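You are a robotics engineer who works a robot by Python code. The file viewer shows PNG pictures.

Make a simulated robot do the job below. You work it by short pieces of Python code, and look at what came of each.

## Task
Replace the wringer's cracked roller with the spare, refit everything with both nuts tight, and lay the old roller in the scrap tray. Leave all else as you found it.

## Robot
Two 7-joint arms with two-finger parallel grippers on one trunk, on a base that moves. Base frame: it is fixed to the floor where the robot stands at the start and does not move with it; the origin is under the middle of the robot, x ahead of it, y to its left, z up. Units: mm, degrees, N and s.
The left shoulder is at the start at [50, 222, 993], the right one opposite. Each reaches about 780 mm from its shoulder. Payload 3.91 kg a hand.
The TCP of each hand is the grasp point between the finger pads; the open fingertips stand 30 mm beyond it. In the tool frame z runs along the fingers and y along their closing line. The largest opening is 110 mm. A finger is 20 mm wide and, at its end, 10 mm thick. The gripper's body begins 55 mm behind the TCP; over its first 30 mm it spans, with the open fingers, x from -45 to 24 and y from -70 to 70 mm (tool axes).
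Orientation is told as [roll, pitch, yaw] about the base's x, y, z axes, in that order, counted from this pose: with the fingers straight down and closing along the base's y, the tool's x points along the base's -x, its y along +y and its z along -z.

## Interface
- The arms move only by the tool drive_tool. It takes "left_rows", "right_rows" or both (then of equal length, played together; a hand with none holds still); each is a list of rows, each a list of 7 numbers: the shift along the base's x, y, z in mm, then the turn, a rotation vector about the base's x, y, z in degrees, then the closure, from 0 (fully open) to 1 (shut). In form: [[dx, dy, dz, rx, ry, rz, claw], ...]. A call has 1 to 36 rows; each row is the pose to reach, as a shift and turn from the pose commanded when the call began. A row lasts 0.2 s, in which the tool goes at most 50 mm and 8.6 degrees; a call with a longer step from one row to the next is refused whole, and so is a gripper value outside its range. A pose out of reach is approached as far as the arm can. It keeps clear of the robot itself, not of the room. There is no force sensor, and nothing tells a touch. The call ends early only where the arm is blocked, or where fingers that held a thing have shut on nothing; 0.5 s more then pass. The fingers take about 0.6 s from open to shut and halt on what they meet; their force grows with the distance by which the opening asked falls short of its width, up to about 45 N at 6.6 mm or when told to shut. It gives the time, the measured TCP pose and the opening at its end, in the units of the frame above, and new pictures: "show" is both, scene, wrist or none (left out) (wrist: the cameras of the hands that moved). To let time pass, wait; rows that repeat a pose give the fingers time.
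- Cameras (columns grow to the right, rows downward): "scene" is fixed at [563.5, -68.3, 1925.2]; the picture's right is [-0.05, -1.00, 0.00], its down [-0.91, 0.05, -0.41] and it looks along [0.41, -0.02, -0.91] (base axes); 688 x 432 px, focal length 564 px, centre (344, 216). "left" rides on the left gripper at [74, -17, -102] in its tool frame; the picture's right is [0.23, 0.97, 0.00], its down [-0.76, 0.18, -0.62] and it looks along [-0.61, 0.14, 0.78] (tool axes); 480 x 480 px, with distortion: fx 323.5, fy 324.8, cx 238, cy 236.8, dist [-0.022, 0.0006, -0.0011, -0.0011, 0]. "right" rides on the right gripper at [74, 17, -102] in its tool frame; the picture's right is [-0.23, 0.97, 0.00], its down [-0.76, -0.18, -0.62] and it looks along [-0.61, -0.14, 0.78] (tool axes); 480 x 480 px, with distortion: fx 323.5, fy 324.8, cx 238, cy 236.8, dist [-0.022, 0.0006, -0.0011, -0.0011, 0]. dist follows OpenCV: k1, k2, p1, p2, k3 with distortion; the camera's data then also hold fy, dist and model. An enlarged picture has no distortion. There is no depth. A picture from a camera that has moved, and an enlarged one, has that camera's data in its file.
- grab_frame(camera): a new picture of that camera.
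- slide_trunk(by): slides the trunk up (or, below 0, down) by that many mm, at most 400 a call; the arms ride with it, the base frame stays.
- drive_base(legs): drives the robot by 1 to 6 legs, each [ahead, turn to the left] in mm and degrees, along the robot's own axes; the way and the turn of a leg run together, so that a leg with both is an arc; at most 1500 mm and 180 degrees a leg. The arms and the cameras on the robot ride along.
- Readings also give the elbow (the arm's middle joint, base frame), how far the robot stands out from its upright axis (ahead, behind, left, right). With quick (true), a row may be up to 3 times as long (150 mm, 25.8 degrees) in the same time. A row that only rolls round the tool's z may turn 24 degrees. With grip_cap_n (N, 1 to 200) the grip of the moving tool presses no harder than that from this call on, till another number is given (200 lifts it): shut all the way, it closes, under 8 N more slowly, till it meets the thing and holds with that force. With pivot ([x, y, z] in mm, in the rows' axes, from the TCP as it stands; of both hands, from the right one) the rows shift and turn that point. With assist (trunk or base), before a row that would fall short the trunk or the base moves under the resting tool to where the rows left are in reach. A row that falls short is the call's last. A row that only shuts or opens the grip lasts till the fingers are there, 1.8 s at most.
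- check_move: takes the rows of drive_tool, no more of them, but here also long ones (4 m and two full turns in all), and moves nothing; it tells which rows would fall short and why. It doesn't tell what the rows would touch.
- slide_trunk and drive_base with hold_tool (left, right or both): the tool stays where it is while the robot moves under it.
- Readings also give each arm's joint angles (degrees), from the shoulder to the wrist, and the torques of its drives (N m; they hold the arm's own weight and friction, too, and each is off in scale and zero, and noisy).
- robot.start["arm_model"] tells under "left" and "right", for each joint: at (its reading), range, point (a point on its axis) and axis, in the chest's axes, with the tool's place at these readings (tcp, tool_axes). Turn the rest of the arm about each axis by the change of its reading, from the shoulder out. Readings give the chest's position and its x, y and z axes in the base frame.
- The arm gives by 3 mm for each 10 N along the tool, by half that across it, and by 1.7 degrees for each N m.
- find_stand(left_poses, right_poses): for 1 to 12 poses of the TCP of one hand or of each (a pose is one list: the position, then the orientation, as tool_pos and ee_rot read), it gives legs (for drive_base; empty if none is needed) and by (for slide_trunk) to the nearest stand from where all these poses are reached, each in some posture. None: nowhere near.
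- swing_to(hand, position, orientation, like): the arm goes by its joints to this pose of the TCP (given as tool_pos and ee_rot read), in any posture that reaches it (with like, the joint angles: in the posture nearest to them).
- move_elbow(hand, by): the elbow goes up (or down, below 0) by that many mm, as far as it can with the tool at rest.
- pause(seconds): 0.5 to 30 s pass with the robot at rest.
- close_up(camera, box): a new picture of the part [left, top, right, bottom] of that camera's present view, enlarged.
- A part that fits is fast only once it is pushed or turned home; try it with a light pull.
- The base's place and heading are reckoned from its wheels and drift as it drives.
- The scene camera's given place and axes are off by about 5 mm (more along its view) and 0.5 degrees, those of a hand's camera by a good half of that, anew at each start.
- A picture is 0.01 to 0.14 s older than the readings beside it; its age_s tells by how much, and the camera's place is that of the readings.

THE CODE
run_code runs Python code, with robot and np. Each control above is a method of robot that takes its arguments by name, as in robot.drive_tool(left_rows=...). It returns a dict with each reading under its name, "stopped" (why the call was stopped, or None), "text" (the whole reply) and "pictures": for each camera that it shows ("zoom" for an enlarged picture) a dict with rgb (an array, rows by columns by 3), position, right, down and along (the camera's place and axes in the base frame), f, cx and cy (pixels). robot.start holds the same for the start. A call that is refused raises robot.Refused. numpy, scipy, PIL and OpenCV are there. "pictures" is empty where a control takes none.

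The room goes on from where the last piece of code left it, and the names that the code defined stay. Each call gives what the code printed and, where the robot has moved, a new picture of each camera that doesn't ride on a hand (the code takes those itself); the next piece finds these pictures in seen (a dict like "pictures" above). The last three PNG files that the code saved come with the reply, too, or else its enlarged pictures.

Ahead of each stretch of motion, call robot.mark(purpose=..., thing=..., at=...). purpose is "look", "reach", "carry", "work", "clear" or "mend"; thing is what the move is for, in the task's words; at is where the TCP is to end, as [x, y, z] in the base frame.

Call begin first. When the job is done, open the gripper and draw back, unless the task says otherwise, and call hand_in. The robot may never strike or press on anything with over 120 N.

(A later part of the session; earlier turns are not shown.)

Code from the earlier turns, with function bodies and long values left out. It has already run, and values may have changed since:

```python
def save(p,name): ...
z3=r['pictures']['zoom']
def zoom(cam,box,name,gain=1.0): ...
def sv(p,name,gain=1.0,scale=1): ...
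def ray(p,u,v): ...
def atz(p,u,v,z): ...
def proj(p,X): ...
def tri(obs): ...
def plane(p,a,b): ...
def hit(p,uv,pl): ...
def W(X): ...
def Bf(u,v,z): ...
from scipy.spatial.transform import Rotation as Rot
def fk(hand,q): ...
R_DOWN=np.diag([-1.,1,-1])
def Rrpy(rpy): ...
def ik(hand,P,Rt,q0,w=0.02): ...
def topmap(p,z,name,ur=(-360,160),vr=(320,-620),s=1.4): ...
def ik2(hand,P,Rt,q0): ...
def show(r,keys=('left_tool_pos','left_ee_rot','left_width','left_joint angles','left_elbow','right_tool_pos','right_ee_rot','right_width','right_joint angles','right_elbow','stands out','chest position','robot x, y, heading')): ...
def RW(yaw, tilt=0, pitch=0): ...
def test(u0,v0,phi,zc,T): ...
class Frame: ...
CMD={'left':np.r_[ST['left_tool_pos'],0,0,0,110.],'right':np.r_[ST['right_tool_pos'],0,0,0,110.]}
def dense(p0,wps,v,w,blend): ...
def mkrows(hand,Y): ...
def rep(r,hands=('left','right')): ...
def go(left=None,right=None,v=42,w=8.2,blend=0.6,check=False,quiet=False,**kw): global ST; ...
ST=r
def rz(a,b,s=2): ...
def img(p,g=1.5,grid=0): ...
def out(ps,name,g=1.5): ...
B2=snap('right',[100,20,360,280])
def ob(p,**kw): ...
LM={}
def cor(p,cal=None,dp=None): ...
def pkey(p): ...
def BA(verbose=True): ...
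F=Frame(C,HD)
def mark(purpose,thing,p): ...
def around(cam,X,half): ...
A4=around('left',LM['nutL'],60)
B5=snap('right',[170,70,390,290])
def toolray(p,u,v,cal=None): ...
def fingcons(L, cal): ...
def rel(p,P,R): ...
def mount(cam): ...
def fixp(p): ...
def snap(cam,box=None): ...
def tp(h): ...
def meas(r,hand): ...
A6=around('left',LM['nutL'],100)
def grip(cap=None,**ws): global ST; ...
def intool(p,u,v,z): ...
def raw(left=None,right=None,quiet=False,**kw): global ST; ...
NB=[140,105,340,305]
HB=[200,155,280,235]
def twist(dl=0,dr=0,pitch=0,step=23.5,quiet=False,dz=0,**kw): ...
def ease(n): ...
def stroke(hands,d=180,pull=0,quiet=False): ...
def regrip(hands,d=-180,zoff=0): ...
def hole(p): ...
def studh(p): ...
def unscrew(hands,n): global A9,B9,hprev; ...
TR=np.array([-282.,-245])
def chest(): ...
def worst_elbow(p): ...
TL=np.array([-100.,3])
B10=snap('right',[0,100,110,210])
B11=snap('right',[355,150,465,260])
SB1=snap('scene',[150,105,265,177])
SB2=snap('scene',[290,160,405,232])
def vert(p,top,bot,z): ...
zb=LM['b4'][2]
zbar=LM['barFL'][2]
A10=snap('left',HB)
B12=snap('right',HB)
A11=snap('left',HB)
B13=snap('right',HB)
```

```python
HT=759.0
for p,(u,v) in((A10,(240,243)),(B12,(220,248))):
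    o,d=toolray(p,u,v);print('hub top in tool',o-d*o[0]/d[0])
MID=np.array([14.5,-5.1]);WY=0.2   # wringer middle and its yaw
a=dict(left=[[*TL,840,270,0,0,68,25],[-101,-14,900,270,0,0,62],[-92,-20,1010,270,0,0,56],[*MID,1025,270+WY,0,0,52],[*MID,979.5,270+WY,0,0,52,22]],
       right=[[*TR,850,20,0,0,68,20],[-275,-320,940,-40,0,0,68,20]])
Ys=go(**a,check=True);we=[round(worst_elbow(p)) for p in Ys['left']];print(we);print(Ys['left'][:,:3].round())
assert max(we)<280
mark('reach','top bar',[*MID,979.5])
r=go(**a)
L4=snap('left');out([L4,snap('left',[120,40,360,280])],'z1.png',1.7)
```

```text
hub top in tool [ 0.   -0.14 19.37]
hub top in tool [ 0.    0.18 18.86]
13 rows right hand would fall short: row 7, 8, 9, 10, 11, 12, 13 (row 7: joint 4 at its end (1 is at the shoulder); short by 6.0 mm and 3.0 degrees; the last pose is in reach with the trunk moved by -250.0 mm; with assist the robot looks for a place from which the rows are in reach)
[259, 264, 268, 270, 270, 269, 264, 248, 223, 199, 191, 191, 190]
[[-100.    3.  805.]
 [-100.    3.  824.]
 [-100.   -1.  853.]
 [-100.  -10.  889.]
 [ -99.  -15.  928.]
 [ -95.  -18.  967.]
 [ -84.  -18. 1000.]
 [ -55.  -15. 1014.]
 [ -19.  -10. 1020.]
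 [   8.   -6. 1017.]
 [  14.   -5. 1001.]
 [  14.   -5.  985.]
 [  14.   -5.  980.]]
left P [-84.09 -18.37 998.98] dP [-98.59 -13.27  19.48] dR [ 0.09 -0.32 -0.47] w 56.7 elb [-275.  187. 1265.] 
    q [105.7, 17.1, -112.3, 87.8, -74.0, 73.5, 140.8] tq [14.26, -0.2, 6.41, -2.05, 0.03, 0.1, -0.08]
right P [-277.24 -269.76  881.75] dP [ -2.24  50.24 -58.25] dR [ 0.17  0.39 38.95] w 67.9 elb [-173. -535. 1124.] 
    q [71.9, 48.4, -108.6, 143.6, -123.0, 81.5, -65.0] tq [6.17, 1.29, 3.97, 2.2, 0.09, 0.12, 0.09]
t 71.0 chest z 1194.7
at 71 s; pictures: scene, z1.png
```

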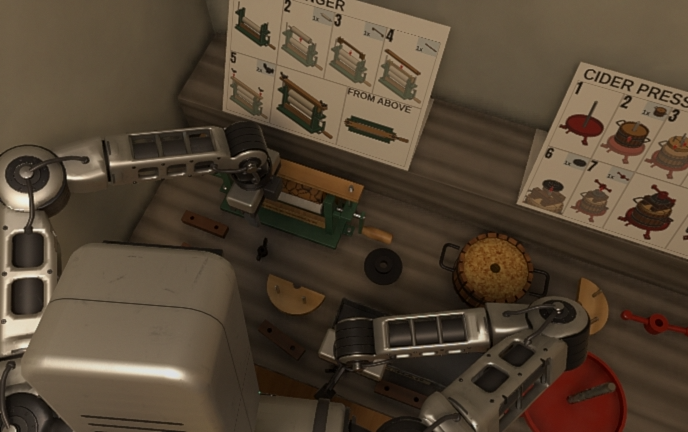

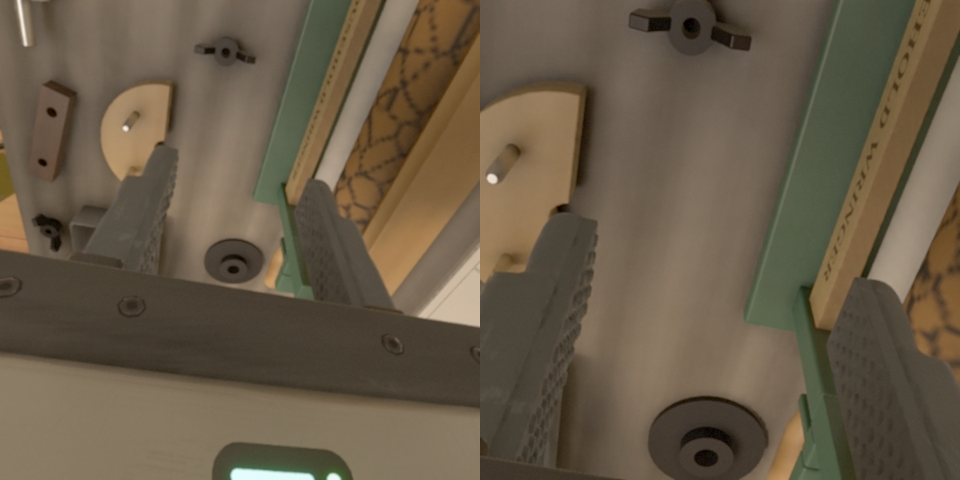

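```python
print(ST['text'])
CMD['left']=Ys['left'][6].copy();print(Ys['right'][6])
def resync(h):
    p=snap(h);Rm=Rot.from_matrix([F.R.T@p['R']@R_DOWN,F.R.T@Rrpy(ST[h+'_ee_rot'])@R_DOWN]).mean()
    e=Rm.as_euler('zxy',degrees=True);e[0]+=360*np.round((CMD[h][3]-e[0])/360)
    CMD[h][:3]=(F.W(p['P'])+F.W(ST[h+'_tool_pos']))/2;CMD[h][3:6]=e;print(h,CMD[h])
resync('right');print(tp('left'),CMD['left'])
def go(left=None,right=None,v=42,w=8.2,blend=0.6,check=False,quiet=False,wall=281,**kw):
    global ST
    D={h:dense(CMD[h],wp,v,w,blend) for h,wp in(('left',left),('right',right)) if wp is not None}
    n=max(1,int(np.ceil(max(d[1] for d in D.values())-1e-6)))
    Ys={h:d[0][np.round(np.linspace(0,len(d[0])-1,n+1)[1:]).astype(int)] for h,d in D.items()}
    args={h+'_rows':mkrows(h,Y) for h,Y in Ys.items()}
    t=robot.check_move(**args)['text'];we=max(worst_elbow(p) for p in Ys['left']) if 'left' in Ys else 0
    if check: print(n,'rows',t,'elbow',round(we));return Ys
    assert t.startswith('every row') and we<wall,(t,we)
    r=robot.drive_tool(**args,**kw);ST=r
    for h,Y in Ys.items(): CMD[h]=Y[-1].copy()
    if r['stopped'] or not quiet: rep(r,list(Ys))
    if r['stopped'] or 'short' in r['text']: print(r['text']);raise RuntimeError('ended early')
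    return r
A12=snap('left',[0,0,180,180]);out([A12],'z1.png',1.5)
```

```text
t: 71.0
left_tool_pos: [1027.4, 55.1, 999.1]
left_ee_rot: [0.3, 0.1, -113.7]
left_width: 56.7
left_joint angles: [105.7, 17.1, -112.3, 87.8, -74.0, 73.5, 140.8]
left_joint torques: [14.26, -0.2, 6.41, -2.05, 0.03, 0.1, -0.08]
left_elbow: [932.3, 317.8, 1265.0]
right_tool_pos: [748.8, -101.0, 879.8]
right_ee_rot: [0.0, 0.4, -24.5]
right_width: 67.9
right_joint angles: [71.9, 48.4, -108.6, 143.6, -123.0, 81.5, -65.0]
right_joint torques: [6.17, 1.29, 3.97, 2.2, 0.09, 0.12, 0.09]
right_elbow: [738.8, -385.4, 1124.1]
right hand out of reach, approached as far as the arm can: row 7 (row 7: joint 4 at its end (1 is at the shoulder); short by 6.0 mm and 2.0 degrees)
left joints allow a turn about the tool's z of: [310.0, -30.0]
right joints allow a turn about the tool's z of: [260.0, -130.0]
trunk travel left (down, up): [-436.0, 47.0]
robot x, y, heading: [560.2, 78.4, -9.1]
stands out: [526.0, 293.0, 360.0, 498.0]
chest position: [560.2, 80.9, 1194.7]
chest axes: [[0.9873, -0.1589, -0.0002], [0.1589, 0.9873, -0.0001], [0.0002, 0.0001, 1.0]]
[-279.28 -274.11  884.93   -3.29    0.      0.     68.  ]
right [-277.02 -269.95  880.78   -1.06    0.02    0.41   68.  ]
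(array([-84.09, -18.37, 998.98]), array([ 0.09, -0.32, -0.29])) [-84.43 -18.18 999.69 270.02   0.     0.    56.31]
at 71 s; pictures: z1.png
```

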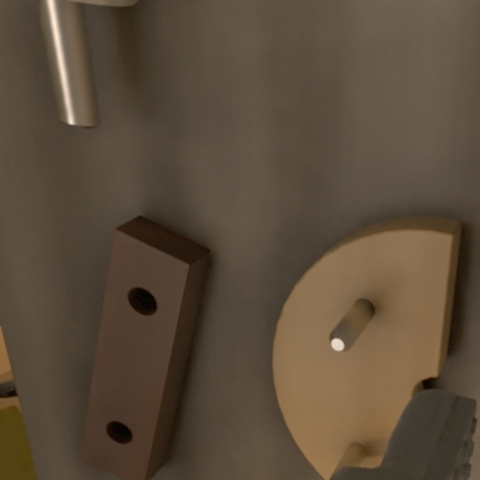

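```python
ob(A12,b3a=(142,301),b3b=(119,432),pegA=(338,344),spR=(81,122,2));ob(z3,spR=(396,312,2))
r=go(left=[[-45,-14,1018,270,0,0,54],[*MID,1018,270+WY,0,0,50],[*MID,980,270+WY,0,0,50,18]],v=34)
A13=snap('left',[120,20,360,260])
r=grip(left=0);rep(r,['left'])
A14=snap('left',[120,20,360,260]);out([A13,A14],'z1.png',1.6)
BA(['b4','b3b','b3a','nutL','nutR','barFL','spR'])
```

```text
left P [ 13.86  -7.71 978.52] dP [-0.64 -2.61 -1.48] dR [ 0.18 -0.18 -0.02] w 50.7 elb [-240.  121. 1219.] 
    q [96.3, 2.8, -110.8, 50.2, -71.9, 78.6, 120.3] tq [16.37, 0.86, 4.45, -1.61, -0.15, -0.07, 0.04]
t 72.7 chest z 1194.7
left P [ 13.78  -7.45 978.73] dP [-0.72 -2.35 -1.27] dR [ 0.18 -0.21  0.03] w 31.1 elb [-240.  121. 1219.] 
    q [96.3, 2.9, -110.8, 50.2, -71.9, 78.5, 120.3] tq [16.06, 0.69, 4.28, -1.64, -0.06, -0.01, -0.01]
t 73.3 chest z 1194.7
{'scene': array([-0.25,  3.11, -6.66, -0.71, -0.9 ,  0.22]), 'left': array([-3.34,  0.16,  1.61,  0.35, -0.12, -0.03]), 'right': array([-0.26,  0.58, -3.27,  0.04, -0.05, -0.35])} 
 sd [0.64 0.47 1.02 0.14 0.17 0.12 0.64 0.43 0.96 0.13 0.13 0.12]
nutL [ 14.01 146.91 977.32] sd [0.6 0.3 1.1] res [1.3 0.2 0.  0.3]
barFL [ -1.56 166.45 959.77] sd [1.  0.4 2.1] res [0.5 0.1 0.1 0.3]
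nutR [  15.08 -157.4   977.34] sd [0.4 0.4 1. ] res [1.6 2.3 0.8 1. ]
b4 [-278.73 -344.82  781.3 ] sd [0.6 0.7 1.2] res [0.3 0.4 0.1]
b3a [-255.8   -85.45  781.14] sd [0.8 0.7 1.2] res [0.2 0.4 0.1]
b3b [-271.91 -143.02  781.15] sd [0.6 0.5 1.1] res [0.4 0.3 0.  0.2]
spR [-263.7   -27.29  788.92] sd [1.2 0.8 2.4] res [0.2 0.8]
at 73 s; pictures: scene, z1.png
```

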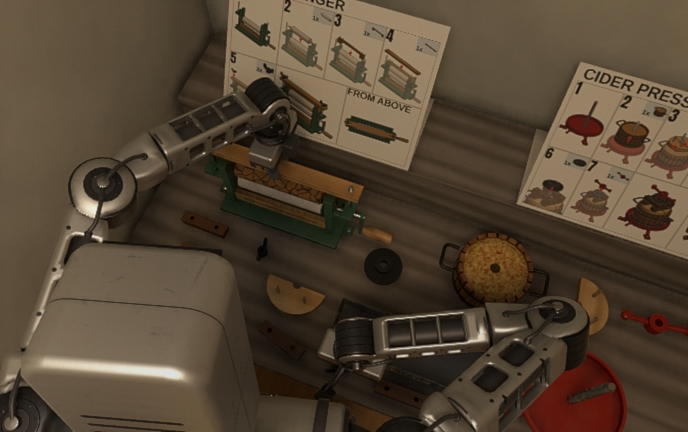

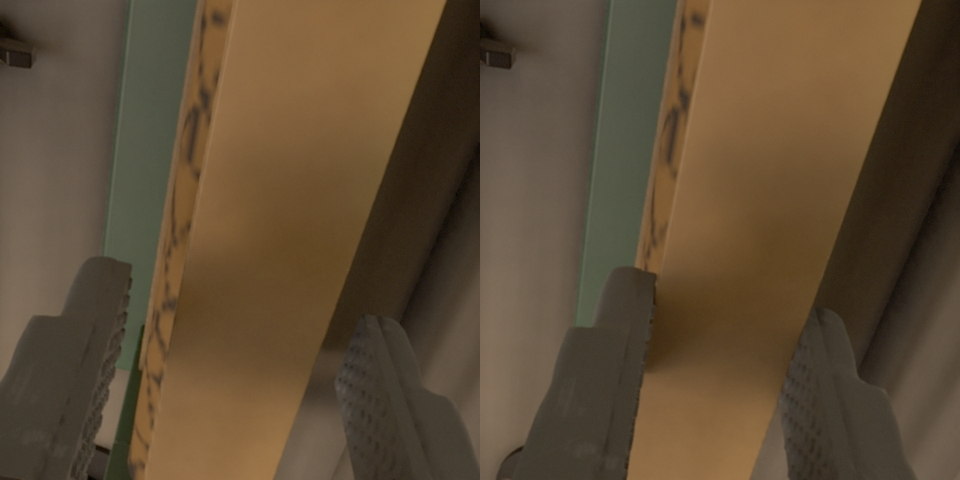

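```python
BARG=CMD['left'].copy();BARG_true=(tp('left')[0]+F.W(ST['left_tool_pos']))/2;print(BARG_true)
SB3=snap('scene',[290,160,405,232])
mark('carry','top bar',[-106,-200,792])
r=go(left=[BARG+[0,0,36,0,0,0,0]],v=10)
SB4=snap('scene',[290,160,405,232]);out([SB3,SB4],'z1.png',1.6)
```

```text
[ 14.23  -6.7  978.91]
left P [  15.39   -6.21 1015.9 ] dP [ 0.89 -1.11 -0.1 ] dR [ 0.14 -0.26  0.05] w 31.1 elb [-244.  123. 1241.] 
    q [99.7, 3.1, -109.3, 50.1, -70.6, 82.1, 120.0] tq [16.76, 0.04, 4.86, -2.18, -0.05, 0.07, -0.08]
t 74.8 chest z 1194.7
at 75 s; pictures: scene, z1.png
```

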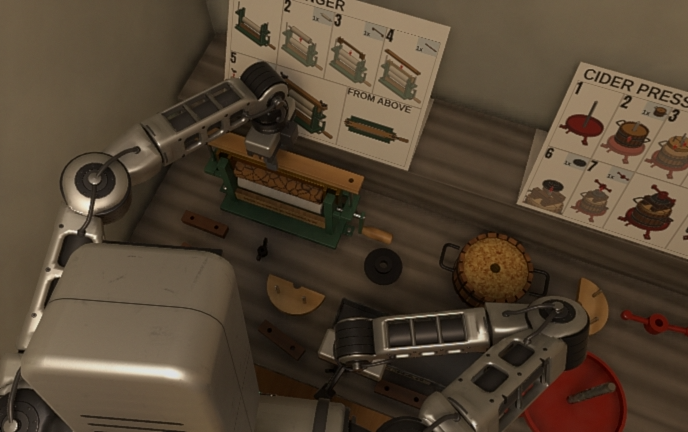

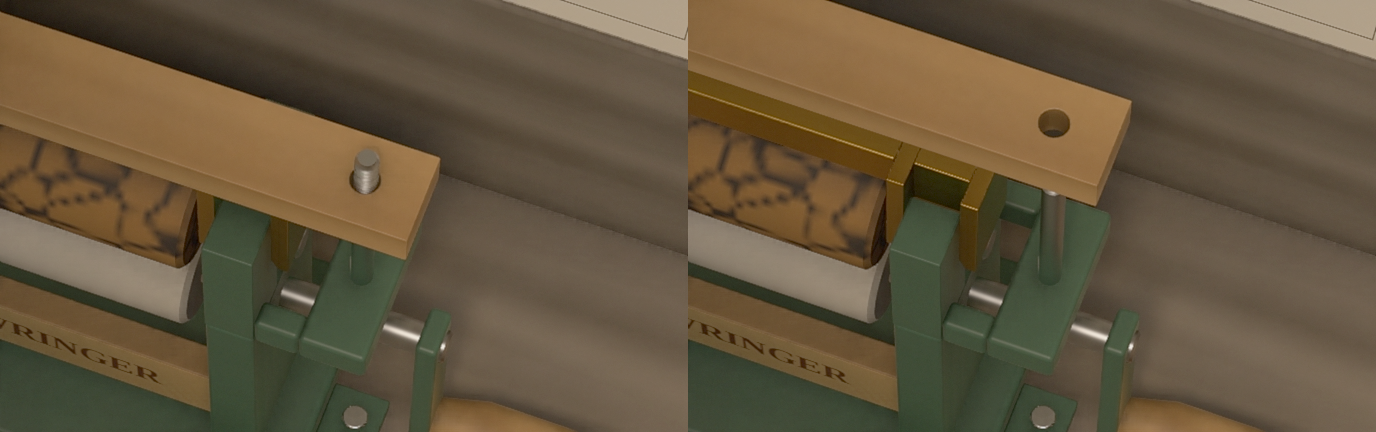

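```python
print('disc',F.W(LM['disc']),[F.W(atz(cor(p),u,v,HT+6)) for p,u,v in((B2,315,130),(B5,340,137))])
print('tray',[F.W(LM[k]) for k in('tA','tB','tC','tD')])
print('half',[F.W(atz(cor(A12),u,v,HT+12)) for u,v in((455,230),(440,372))])
print('nutL',F.W(atz(cor(L4),226,53,HT+17)),'nutR',F.W(atz(cor(L4),45,230,HT+17)))
print('hole',F.W(atz(cor(SB4),366,123,959.8+36.5)),F.W(atz(cor(SB3),365,181,959.8)))
print('yoke',[F.W(atz(cor(SB4),u,v,947.5)) for u,v in((0,89),(202,160),(199,178),(214,183),(228,146),(214,142),(226,165),(280,183),(273,203),(288,208),(305,173))])
```

```text
disc [ -37.96 -255.5   777.58] [array([ -79.56, -254.17,  765.  ]), array([ -78.69, -247.37,  765.  ])]
tray [array([-144.56, -203.16,  797.9 ]), array([-142.25, -517.77,  798.18]), array([-235.82, -519.09,  797.86]), array([-239.76, -204.65,  797.65])]
half [array([-146.14,  -37.87,  771.  ]), array([-146.96,  -92.53,  771.  ])]
nutL [-100.21    0.41  776.  ] nutR [-284.43 -242.91  776.  ]
hole [  15.69 -155.87  996.3 ] [  14.71 -156.8   959.8 ]
yoke [array([  9.55, -31.32, 947.5 ]), array([   8.95, -102.74,  947.5 ]), array([   2.48, -104.26,  947.5 ]), array([   2.53, -109.46,  947.5 ]), array([  16.78, -108.73,  947.5 ]), array([  16.51, -103.94,  947.5 ]), array([  10.05, -110.68,  947.5 ]), array([  10.22, -129.39,  947.5 ]), array([   2.62, -129.9 ,  947.5 ]), array([   2.67, -135.07,  947.5 ]), array([  16.55, -135.64,  947.5 ])]
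at 75 s; pictures: none, as the robot has not moved
```

```python
BT=np.array([-102.,-195]);yb=270+WY
zt=980-(947.3-HT)
r=go(left=[[-75,-110,1020,yb,0,0,0],[-106,-192,950,yb,0,0,0],[*BT,850,yb,0,0,0],[*BT,zt+18,yb,0,0,0,25]])
SB5=snap('scene',[240,225,460,345]);A15=snap('left');out([SB5,A15],'z1.png',1.6)
```

```text
left P [-102.04 -196.19  808.22] dP [-0.04 -1.19 -1.48] dR [ 0.19 -0.23  0.14] w 31.1 elb [-241.   20. 1137.] 
    q [79.8, -16.4, -120.1, 58.6, -84.5, 61.8, 152.2] tq [12.76, -1.41, 4.83, -0.95, -0.07, -0.08, 0.02]
t 77.6 chest z 1194.1
at 78 s; pictures: scene, z1.png
```

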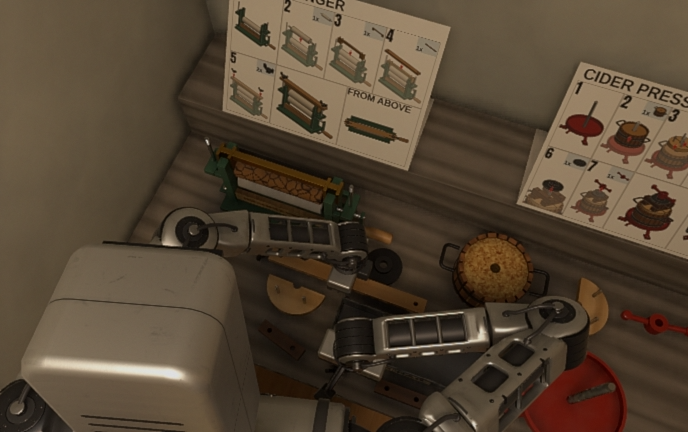

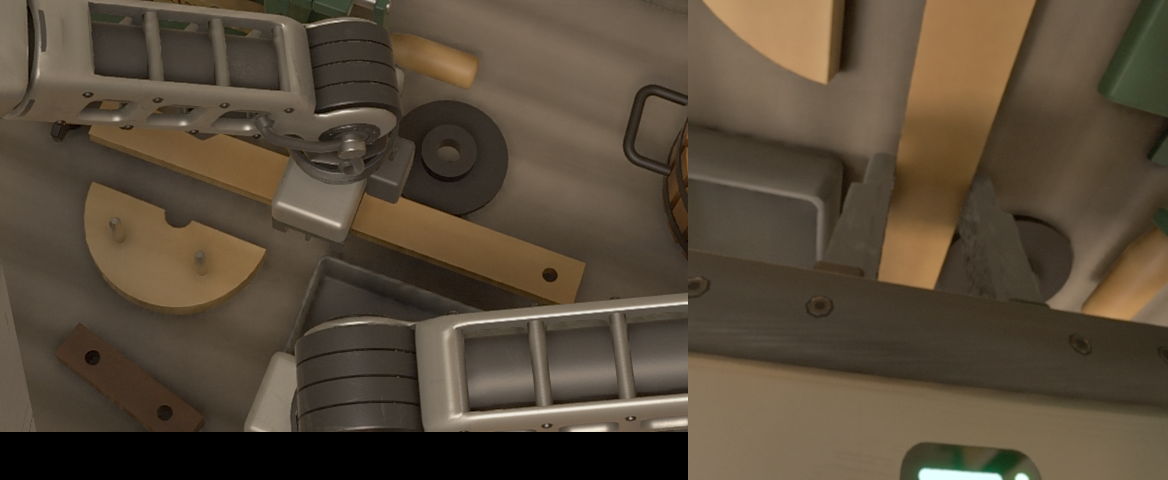

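```python
r=go(left=[[*BT,zt,yb,0,0,0]],v=7)
BB=[120,20,360,260]
A16=snap('left',BB);SB6=snap('scene',[350,265,465,337])
mark('clear','top bar',[*BT,zt])
r=raw(left=[np.r_[CMD['left'][:6],w] for w in(30,36,43)])
A17=snap('left',BB);SB7=snap('scene',[350,265,465,337]);BT_true=(tp('left')[0]+F.W(ST['left_tool_pos']))/2
out([A16,A17],'z1.png',1.6);out([SB6,SB7],'z2.png',1.6)
YL=[180,125,295,197];YR=[275,160,390,232]
SY1=snap('scene',YL);SY2=snap('scene',YR);out([SY1,SY2],'z3.png',1.8)
```

```text
left P [-101.91 -195.62  792.73] dP [ 0.09 -0.62  1.03] dR [ 0.15 -0.1  -0.02] w 31.1 elb [-244.   16. 1115.] 
    q [76.2, -16.9, -119.2, 55.4, -87.2, 62.1, 151.0] tq [11.36, -1.15, 3.75, 0.07, 0.01, -0.12, 0.0]
t 78.8 chest z 1193.2
left P [-102.6  -196.11  790.9 ] dP [-0.6  -1.11 -0.8 ] dR [ 0.1  -0.1  -0.09] w 42.7 elb [-242.   16. 1114.] 
    q [75.9, -16.9, -119.3, 55.2, -87.3, 61.9, 150.9] tq [12.33, -2.28, 4.61, -0.7, -0.01, 0.02, -0.02]
t 79.8 chest z 1193.0
at 80 s; pictures: scene, z1.png, z2.png, z3.png
```

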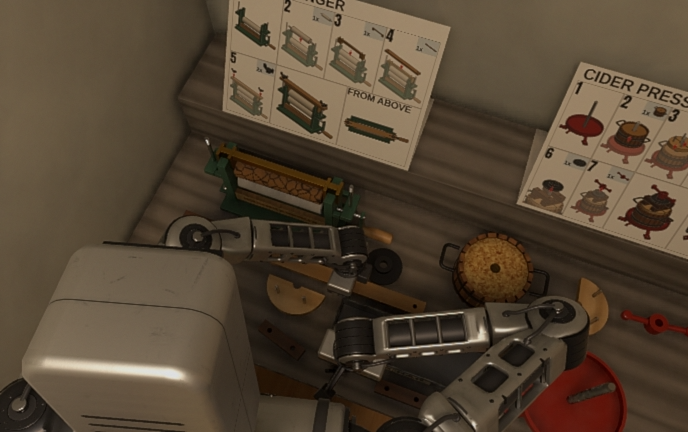

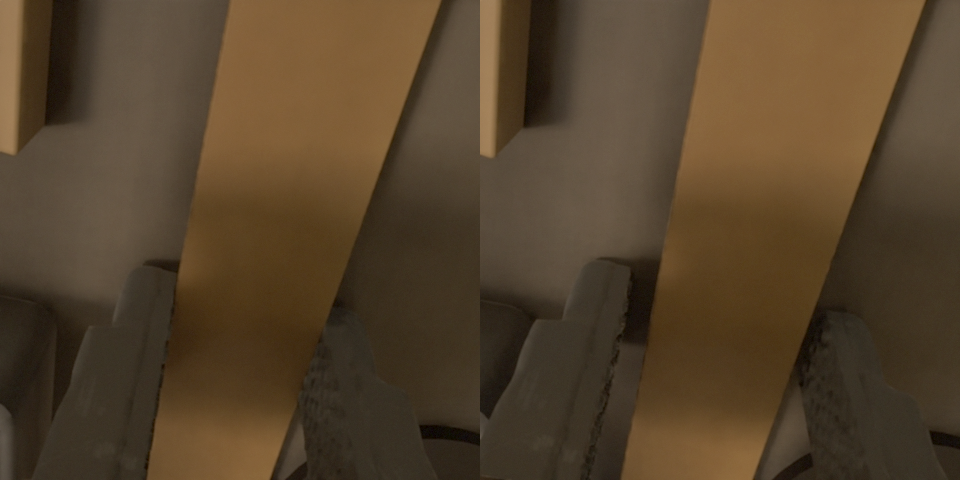

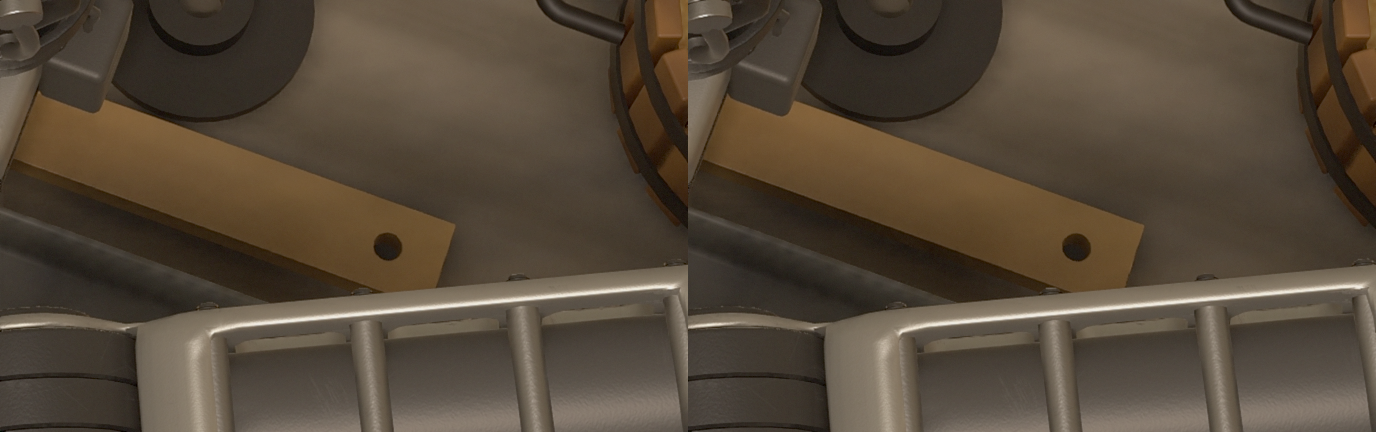

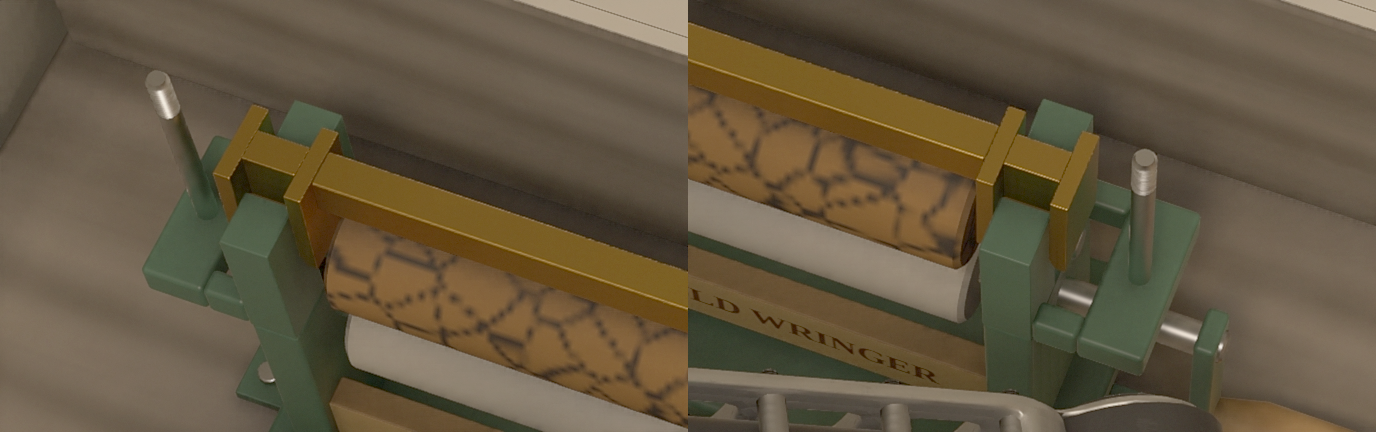

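```python
def atu(p,u,v,U): return F.W(hit(cor(p),(u,v),(F.B([U,0,0]),F.R[:,0])))
def atv(p,u,v,V): return F.W(hit(cor(p),(u,v),(F.B([0,V,0]),F.R[:,1])))
def az(p,u,v,z): return F.W(atz(cor(p),u,v,z))
print('yokeL',[az(SY1,u,v,947.5) for u,v in((215,172),(227,177),(256,105),(268,109),(285,197),(298,201),(325,128),(338,132),(241,155),(256,131),(316,179),(330,153))])
print('yokeR',[az(SY2,u,v,947.5) for u,v in((289,179),(304,184),(322,107),(337,112),(363,204),(378,209),(395,131),(410,136),(316,166),(329,139),(292,158),(305,129))])
print('postL',[az(SY1,u,v,931.7) for u,v in((221,239),(268,255),(247,194),(277,131),(296,100),(343,115))])
print('postR',[az(SY2,u,v,931.7) for u,v in((294,249),(344,265),(314,200),(341,135),(357,99),(406,115))])
print('flange bottom',vert(SY2,(378,209),(378,270),947.5),'bridge bottom',vert(SY2,(292,158),(293,176),947.5),vert(SY1,(316,179),(323,199),947.5))
print('shaft',atu(SY2,392,245,15),atu(SY2,378,291,15),atu(SY2,500,331,15))
print('stud tops',atu(SY1,157,80,14),atu(SY2,457,158,15))
print('spare',[az(z3,u,v,789) for u,v in((107,205),(396,312),(155,197),(135,243),(366,274),(347,323))])
```

```text
yokeL [array([  0.61, 125.01, 947.5 ]), array([  0.3 , 120.43, 947.5 ]), array([ 29.17, 123.79, 947.5 ]), array([ 29.2 , 119.35, 947.5 ]), array([  0.29,  99.12, 947.5 ]), array([  0.45,  94.44, 947.5 ]), array([ 29.34,  98.3 , 947.5 ]), array([ 29.49,  93.57, 947.5 ]), array([  9.68, 119.86, 947.5 ]), array([ 19.94, 119.31, 947.5 ]), array([ 10.27,  92.54, 947.5 ]), array([ 21.09,  92.54, 947.5 ])]
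yokeR [array([   2.17, -104.49,  947.5 ]), array([   2.22, -109.69,  947.5 ]), array([  30.73, -104.77,  947.5 ]), array([  30.77, -110.02,  947.5 ]), array([   2.32, -130.12,  947.5 ]), array([   2.37, -135.29,  947.5 ]), array([  31.02, -130.22,  947.5 ]), array([  31.05, -135.44,  947.5 ]), array([   9.74, -110.9 ,  947.5 ]), array([  20.51, -111.22,  947.5 ]), array([   9.67, -102.56,  947.5 ]), array([  21.13, -102.58,  947.5 ])]
postL [array([-14.67, 118.66, 931.7 ]), array([-14.56, 101.3 , 931.7 ]), array([  4.24, 118.23, 931.7 ]), array([ 30.35, 119.66, 931.7 ]), array([ 43.89, 119.02, 931.7 ]), array([ 44.24, 101.48, 931.7 ])]
postR [array([ -13.6 , -112.13,  931.7 ]), array([ -13.14, -129.44,  931.7 ]), array([   5.45, -111.64,  931.7 ]), array([  31.18, -111.13,  931.7 ]), array([  45.76, -111.17,  931.7 ]), array([  45.98, -128.54,  931.7 ])]
flange bottom 902.6460296251241 bridge bottom 934.8924631912595 934.4446756436206
shaft [  15.   -135.61  897.97] [  15.   -130.65  858.42] [  15.   -175.84  860.31]
stud tops [ 14.   147.57 971.54] [  15.   -157.09  975.19]
spare [array([-268.14,  232.71,  789.  ]), array([-264.36,  -26.27,  789.  ]), array([-248.02,  199.48,  789.  ]), array([-288.36,  195.29,  789.  ]), array([-244.82,    9.47,  789.  ]), array([-286.25,    6.2 ,  789.  ])]
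at 80 s; pictures: none, as the robot has not moved
```

```python
YG=np.array([14.8,-4.5,961,270.25,0,0,0])
mark('reach','bearing yoke',YG)
r=go(left=[[*BT,850,yb,0,0,43,30],[-100,-160,975,yb,0,0,40],[-10,-25,1005,yb,0,0,34],[*YG[:2],998,YG[3],0,0,34],[*YG[:6],34,16]])
A18=snap('left',BB)
q=np.array([proj(cor(A18),F.B([15+du,v,947.5])) for du in(-5.5,5.5) for v in(-5,50)]);print(q)
out([A18],'z1.png',1.6)
```

```text
left P [ 13.26  -6.44 959.95] dP [-1.54 -1.94 -1.05] dR [ 0.01 -0.2  -0.04] w 33.7 elb [-239.  123. 1196.] 
    q [92.2, 3.5, -105.7, 49.7, -78.2, 79.5, 120.6] tq [16.16, 0.58, 4.62, -1.06, -0.16, -0.05, 0.01]
t 83.0 chest z 1192.8
[[223.67 359.51]
 [301.89  63.64]
 [275.04 369.94]
 [369.2   82.15]]
at 83 s; pictures: scene, z1.png
```

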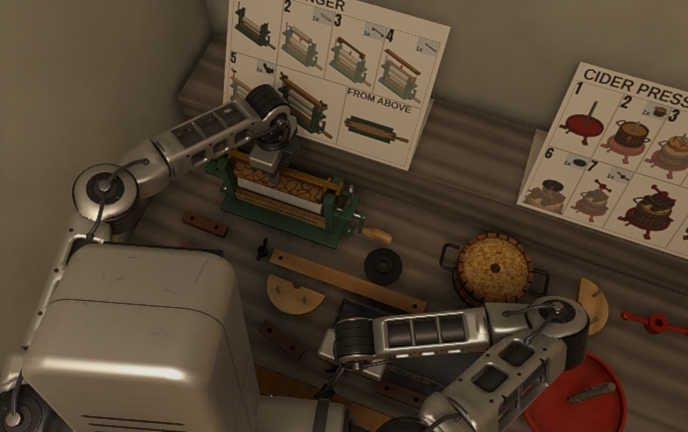

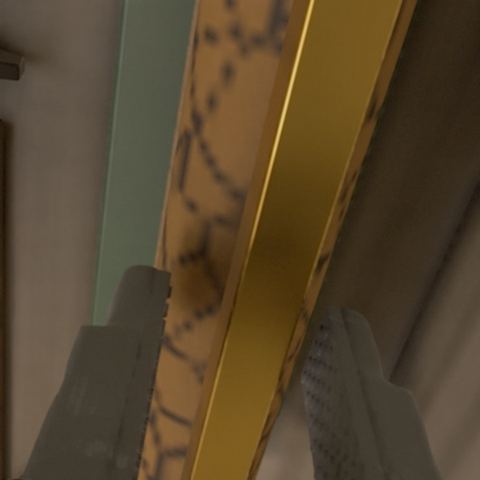

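```python
q=np.array([intool(A18,u,v,12.5) for u,v in((299,64),(381,82),(223,360),(281,370))]);print(q)
YG[0]+=1.3
r=raw(left=[[*YG[:6],24],[*YG[:6],0]])
YG_true=(tp('left')[0]+F.W(ST['left_tool_pos']))/2;print(YG_true)
assert 8<r['left_width']<15
SY3=snap('scene',YL);SY4=snap('scene',YR);A19=snap('left',BB)
mark('carry','bearing yoke',[15,175,1060])
r=go(left=[YG+[0,0,38,0,0,0,0]],v=10)
SY5=snap('scene',YL);SY6=snap('scene',YR);A20=snap('left',BB);YUP_true=(tp('left')[0]+F.W(ST['left_tool_pos']))/2
out([SY3,SY4],'z1.png',1.8);out([SY5,SY6],'z2.png',1.8);out([A19,A20],'z3.png',1.6)
```

```text
[[56.3  -4.01 12.5 ]
 [56.85  9.2  12.5 ]
 [ 1.26 -3.89 12.5 ]
 [ 1.66  8.43 12.5 ]]
left P [ 15.51  -5.2  960.31] dP [-0.59 -0.7  -0.69] dR [ 0.04 -0.18  0.02] w 13.8 elb [-240.  119. 1198.] 
    q [92.1, 3.2, -105.7, 48.9, -78.2, 79.6, 120.3] tq [16.02, 0.11, 4.97, -0.79, 0.22, -0.05, -0.18]
t 83.7 chest z 1192.8
[ 16.01  -4.42 960.35]
left P [ 17.58  -5.08 998.59] dP [ 1.48 -0.58 -0.41] dR [ 0.14 -0.23 -0.22] w 13.8 elb [-238.  124. 1218.] 
    q [95.7, 3.4, -104.1, 49.2, -76.8, 83.3, 120.2] tq [19.51, 0.86, 6.26, -1.43, -0.04, 0.08, 0.02]
t 85.2 chest z 1192.3
at 85 s; pictures: scene, z1.png, z2.png, z3.png
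```

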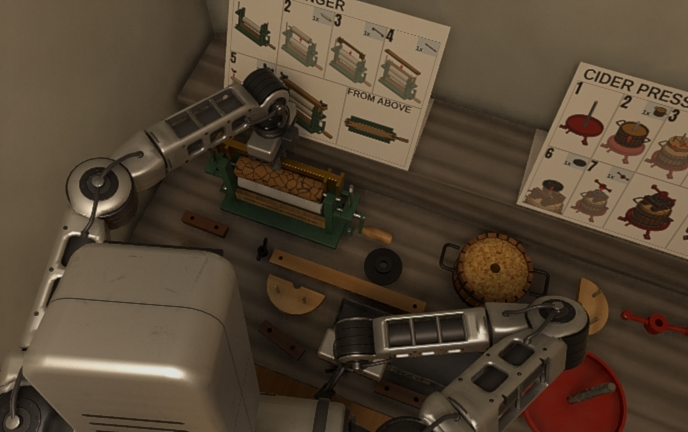

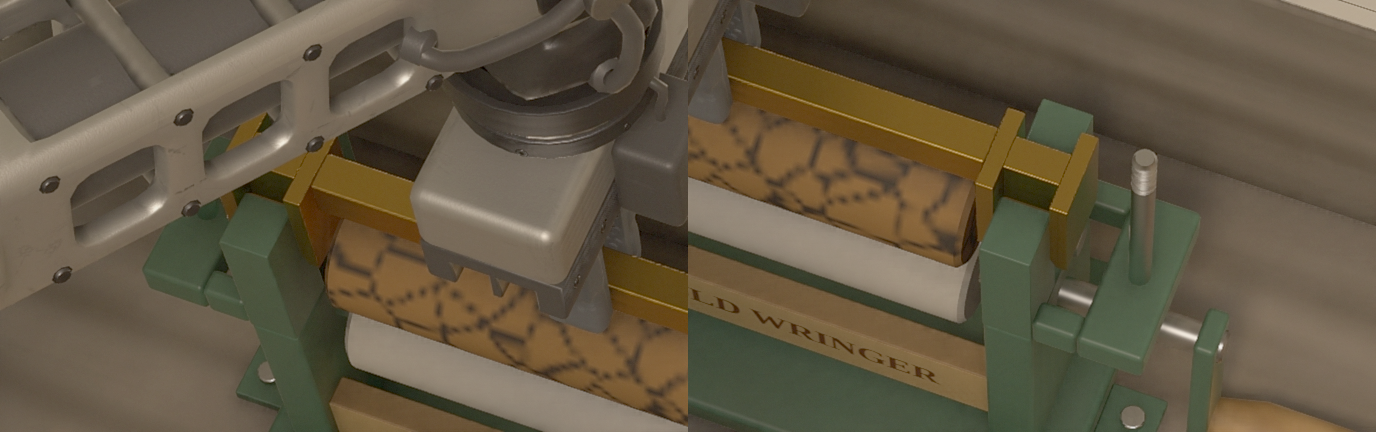

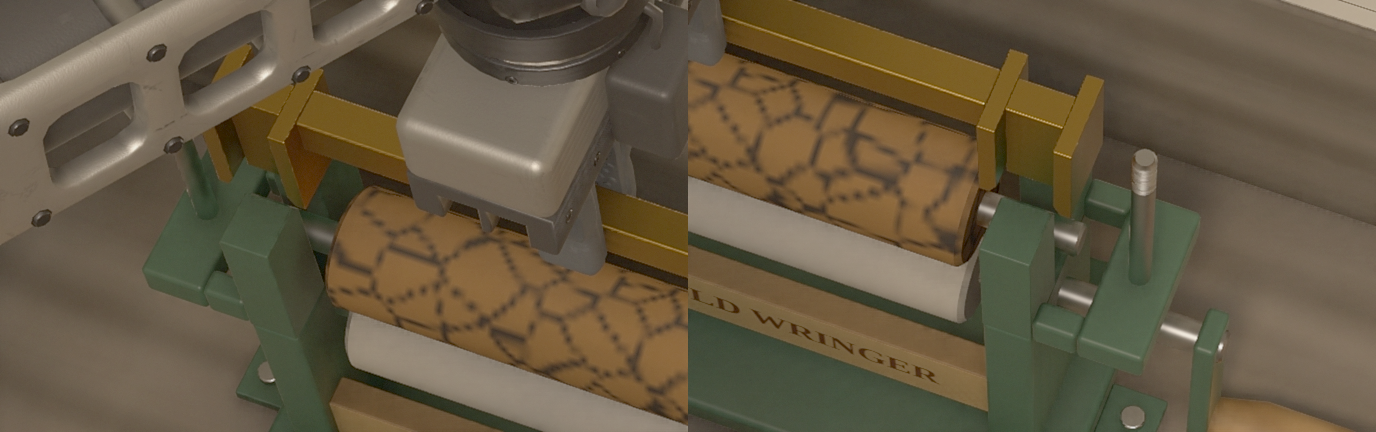

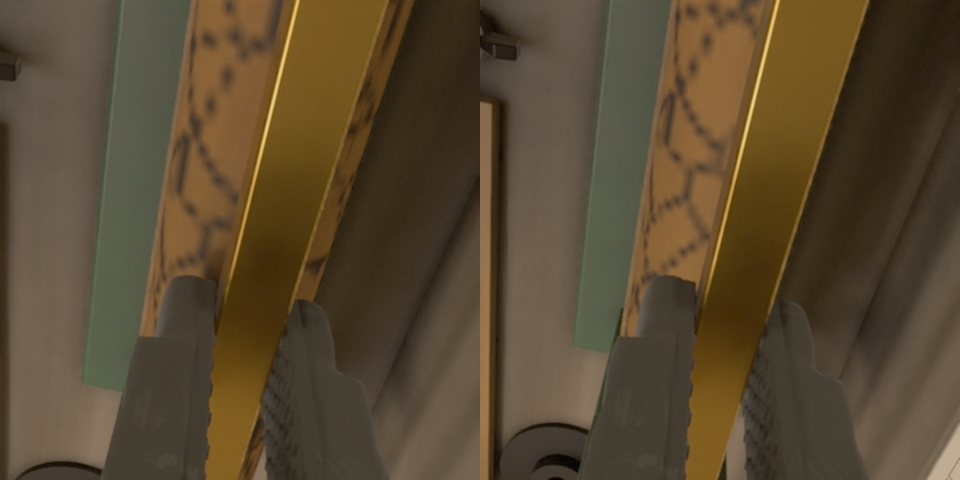

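```python
TI=22;RY=-90+0.3
def rp(G,w,tz=17,yaw=None,v=None):
    yaw=RY if yaw is None else yaw
    # yaw about the vertical applied after the tilt, so that the roller stays level
    e=Rot.from_matrix(Rot.from_euler('z',yaw+90,degrees=True).as_matrix()@RW(-90,TI)@R_DOWN).as_euler('zxy',degrees=True)
    P=np.array(G,float)-tz*RW(*e)[:,2]
    return list(np.r_[P,e,w])+([v] if v else [])
RG=np.array([15.3,-5.2,902])
HOLD=[18,172,1062,180,0,0,0]
a=dict(left=[[*YG[:2],1055,YG[3]-8,0,0,0],HOLD],
       right=[[-215,-285,945,-25,4,0,68],[-70,-215,1035,-70,16,0,68],rp(RG+[-5,-50,110],68),rp(RG+[0,0,70],68,v=25)])
Ys=go(**a,check=True)
print(np.c_[Ys['left'][:,:4],Ys['right'][:,:5],np.linalg.norm(Ys['left'][:,:3]-Ys['right'][:,:3],axis=1)].round())
```

```text
18 rows every row is in reach elbow 253
[[  16.   -4. 1006.  269. -272. -271.  886.   -3.    0.  410.]
 [  16.   -4. 1023.  267. -256. -275.  902.   -9.    1.  403.]
 [  16.   -1. 1044.  262. -236. -280.  923.  -17.    3.  395.]
 [  16.    8. 1054.  257. -215. -281.  942.  -24.    4.  387.]
 [  16.   20. 1056.  251. -192. -274.  959.  -32.    6.  374.]
 [  17.   33. 1056.  245. -168. -262.  974.  -40.    8.  358.]
 [  17.   46. 1057.  239. -144. -250.  989.  -47.   10.  344.]
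 [  17.   59. 1058.  233. -120. -239. 1004.  -55.   12.  332.]
 [  17.   72. 1058.  227.  -95. -227. 1019.  -62.   14.  321.]
 [  17.   85. 1059.  221.  -72. -210. 1031.  -69.   16.  309.]
 [  17.   98. 1059.  215.  -52. -180. 1033.  -74.   17.  288.]
 [  17.  111. 1060.  209.  -33. -145. 1032.  -79.   19.  262.]
 [  17.  124. 1060.  202.  -15. -109. 1030.  -84.   20.  237.]
 [  18.  136. 1061.  197.    2.  -76. 1027.  -88.   21.  216.]
 [  18.  149. 1061.  191.   11.  -50. 1018.  -89.   22.  205.]
 [  18.  161. 1062.  185.   13.  -31. 1003.  -90.   22.  201.]
 [  18.  169. 1062.  181.   15.  -17.  992.  -90.   22.  199.]
 [  18.  172. 1062.  180.   15.  -12.  988.  -90.   22.  198.]]
at 85 s; pictures: scene
```

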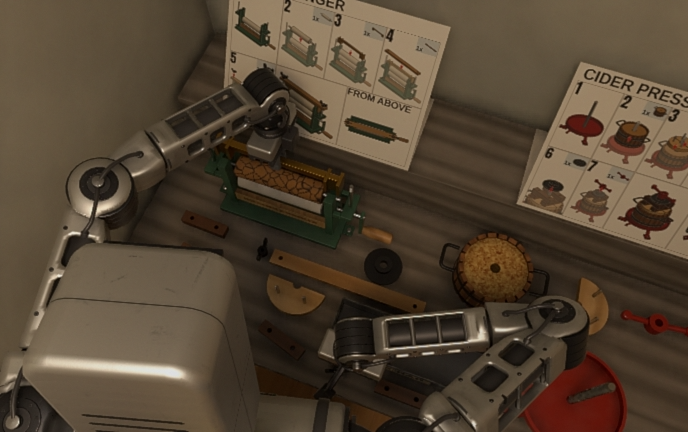

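```python
mark('reach','cracked roller',rp(RG,68))
r=go(**a)
R5=snap('right');SY7=snap('scene',YL);SY8=snap('scene',YR);L5=snap('left')
out([R5,L5],'z1.png',1.6);out([SY7,SY8],'z2.png',1.8)
```

```text
left P [  17.03  172.87 1062.16] dP [-0.97  0.87  0.16] dR [-0.1   0.03  0.09] w 13.8 elb [-269.  192. 1233.] 
    q [98.9, 17.7, -98.7, 39.9, -80.0, 92.7, 7.6] tq [20.65, 0.3, 5.48, -1.25, -0.04, 0.06, 0.02]
right P [ 15.14 -12.   986.98] dP [-0.2  -0.44 -0.78] dR [-0.5  -0.04  0.13] w 67.9 elb [-130. -332. 1167.] 
    q [84.4, 8.4, -85.6, 58.6, -86.9, 70.8, -27.9] tq [14.73, 0.78, 5.76, 0.3, 0.17, -0.23, 0.09]
t 89.8 chest z 1192.9
at 90 s; pictures: scene, z1.png, z2.png
```

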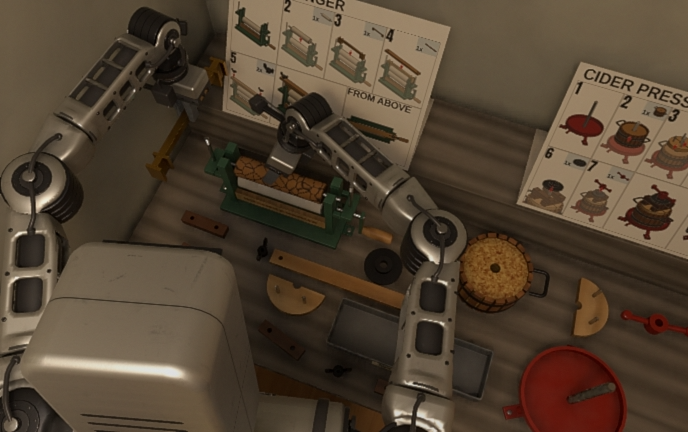

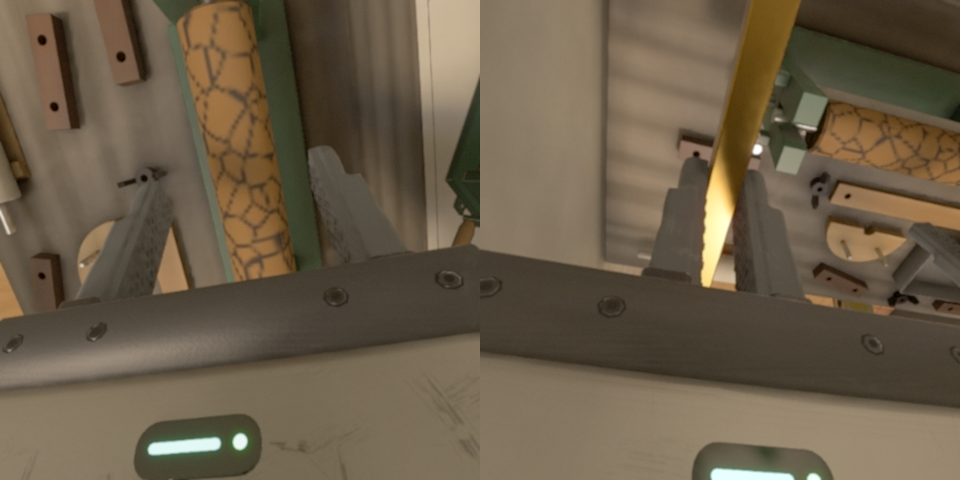

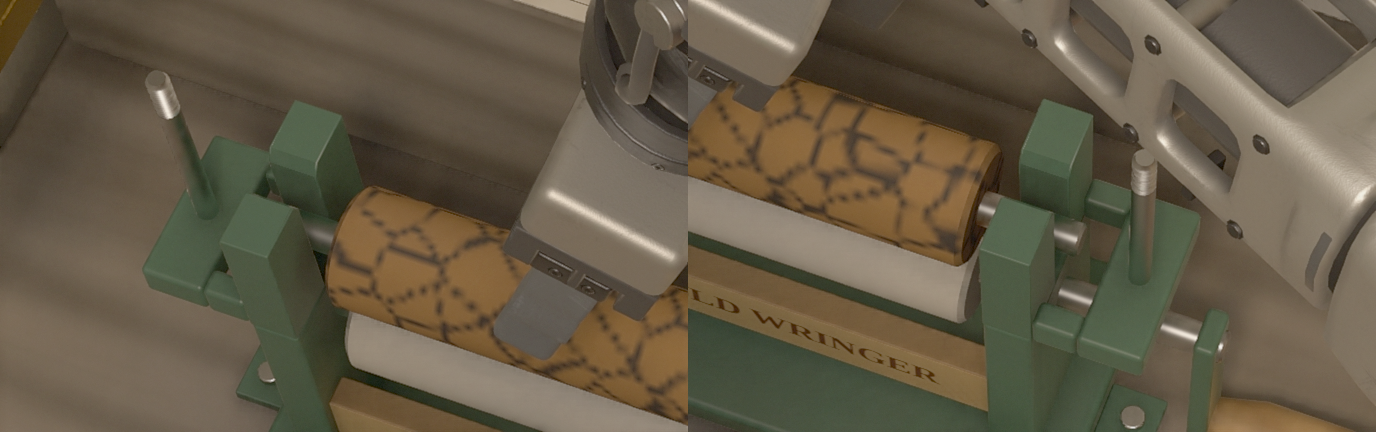

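```python
B14=snap('right',[110,0,390,280]);B15=snap('right',[0,0,250,250]);LS=[260,70,380,190];A21=snap('left',LS)
out([B14,B15],'z1.png',1.6);out([A21,snap('right',[0,130,120,250])],'z2.png',1.6)
```

```text
at 90 s; pictures: z1.png, z2.png
```

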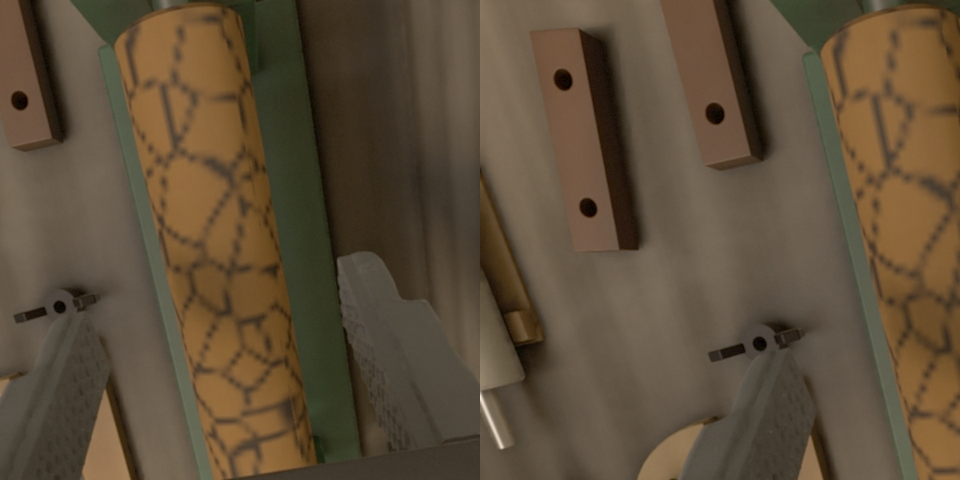

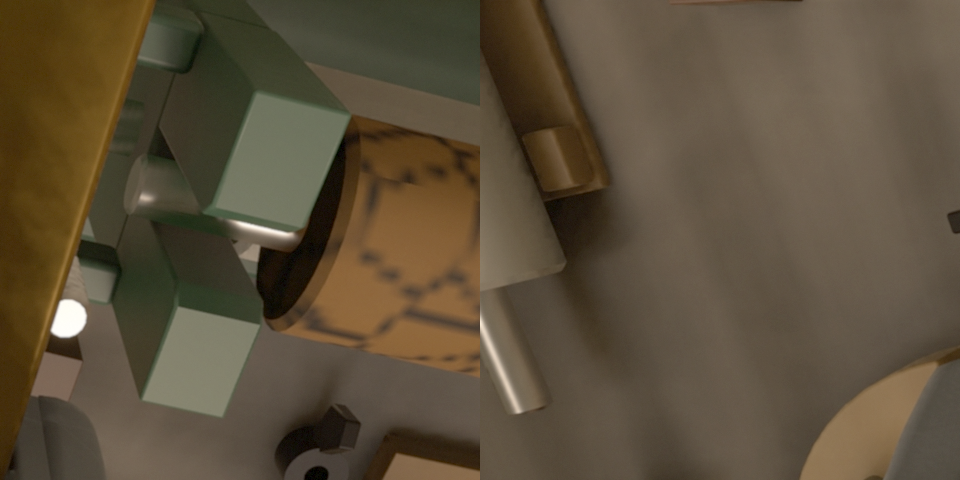

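```python
def cyl(p,e1,e2,rad,vs=(-100,-5,90)):
    q=cor(p);o,n1=plane(q,*e1);_,n2=plane(q,*e2)
    if n1@ray(q,*e2[0])[1]<0:n1=-n1
    if n2@ray(q,*e1[0])[1]<0:n2=-n2
    return np.array([F.W(np.linalg.solve(np.array([n1,n2,F.R[:,1]]),[n1@o+rad,n2@o+rad,F.R[:,1]@F.B([0,v,0])])) for v in vs])
for rad in(21,22): print(cyl(B14,((116,48),(212,470)),((243,22),(316,460)),rad))
ob(B15,b1b=(234,113),b2a=(82,79),b2b=(108,207),spR=(27,446,2),baseFL=(324,55,3));ob(z3,b2a=(263,130),b2b=(321,163))
ob(A21,pFLo=(141,399),pFLi=(223,416),pBLo=(255,92),pBLi=(351,114),studL=(67,318));ob(SY7,pBLo=(296,100),pBLi=(343,115),studL=(157,80))
BA(['b1b','b2a','b2b','spR','pFLo','pFLi','pBLo','pBLi','studL','nutL','nutR'])
print('ends',az(B14,178,4,923),atu(SY8,393,239,15.5),atu(A21,137,183,14.5))
```

```text
[[  16.43 -100.    906.33]
 [  16.02   -5.    906.72]
 [  15.6    90.    907.12]]
[[  15.65 -100.    896.56]
 [  15.24   -5.    896.96]
 [  14.82   90.    897.36]]
{'scene': array([ 1.24,  1.04, -5.64, -0.62, -0.81,  0.31]), 'left': array([-3.29, -0.26,  1.3 ,  0.21, -0.03, -0.13]), 'right': array([-0.19,  0.62, -3.49,  0.03,  0.01, -0.33])} 
 sd [0.61 0.43 0.87 0.12 0.15 0.11 0.6  0.4  0.91 0.11 0.13 0.11]
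nutL [ 13.71 147.22 977.3 ] sd [0.5 0.3 1. ] res [1.5 0.2 0.1 0.3]
pFLo [-15.31 118.47 931.69] sd [0.3 0.3 1. ] res [1.8 0.2 0.5 0.7 1.1]
pFLi [-14.85 101.56 931.87] sd [0.3 0.3 0.9] res [0.7 0.4 0.5 0.4 0.5]
nutR [  15.18 -157.36  977.32] sd [0.4 0.4 1. ] res [1.6 2.2 0.8 1. ]
b1b [-89.14 115.95 780.86] sd [0.6 0.6 1.2] res [0.2 0.4 0.5]
spR [-263.94  -27.19  788.43] sd [1.2 0.6 2. ] res [0.3 0.8 0.2]
b2a [-161.84  147.56  779.86] sd [0.9 1.2 2.2] res [0.2 0.3]
b2b [-170.83   88.35  779.99] sd [1.  1.1 2.2] res [0.2 0.4]
pBLo [ 43.57 119.34 931.5 ] sd [0.4 0.4 1.2] res [0.  0.1]
pBLi [ 44.03 101.8  931.4 ] sd [0.4 0.4 1.1] res [0.1 0.1]
studL [ 13.37 147.33 972.26] sd [0.4 0.4 1.1] res [0.1 0.3]
ends [ 18.39  87.4  923.  ] [  15.5  -135.56  901.32] [ 14.5  126.52 897.05]
at 90 s; pictures: none, as the robot has not moved
```

```python
def true(h): return (tp(h)[0]+F.W(ST[h+'_tool_pos']))/2
RG=np.array([15.6,-5.0,902])
r=go(right=[rp(RG,62)],v=22)
R6=snap('right')
r=grip(right=0);rep(r,['right']);RG_true=true('right');R7=snap('right');A22=snap('left',LS)
assert 39<r['right_width']<46
mark('carry','cracked roller',rp([-190.5,-361,785],0))
r=go(right=[rp(RG+[0,0,45],0)],v=14)
R8=snap('right');A23=snap('left',LS);RUP_true=true('right');SY9=snap('scene',YL);SY10=snap('scene',YR)
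out([R7,R8],'z1.png',1.6);out([A22,A23],'z2.png',1.6);out([SY9,SY10],'z3.png',1.8)
```

```text
right P [ 16.14 -11.38 917.85] dP [ 0.5  -0.01  0.09] dR [-0.44 -0.02  0.26] w 62.0 elb [-134. -324. 1129.] 
    q [77.7, 6.8, -87.9, 54.5, -89.3, 64.6, -31.3] tq [14.33, -0.2, 5.45, 1.09, 0.12, -0.33, 0.12]
t 91.3 chest z 1192.9
right P [ 16.22 -12.07 917.12] dP [ 0.58 -0.7  -0.65] dR [-0.42 -0.11  0.29] w 43.4 elb [-135. -323. 1131.] 
    q [77.7, 6.8, -87.9, 54.4, -89.3, 64.7, -31.4] tq [14.36, 0.02, 4.98, 0.47, 0.02, -0.17, 0.15]
t 92.3 chest z 1192.9
right P [ 13.73 -12.68 962.88] dP [-1.9  -1.32  0.11] dR [-0.06  0.09  0.18] w 43.4 elb [-130. -329. 1153.] 
    q [81.8, 8.6, -86.3, 58.4, -87.8, 68.4, -28.7] tq [17.02, 0.3, 7.54, 0.56, 0.44, -0.65, 0.03]
t 93.9 chest z 1192.9
at 94 s; pictures: scene, z1.png, z2.png, z3.png
```

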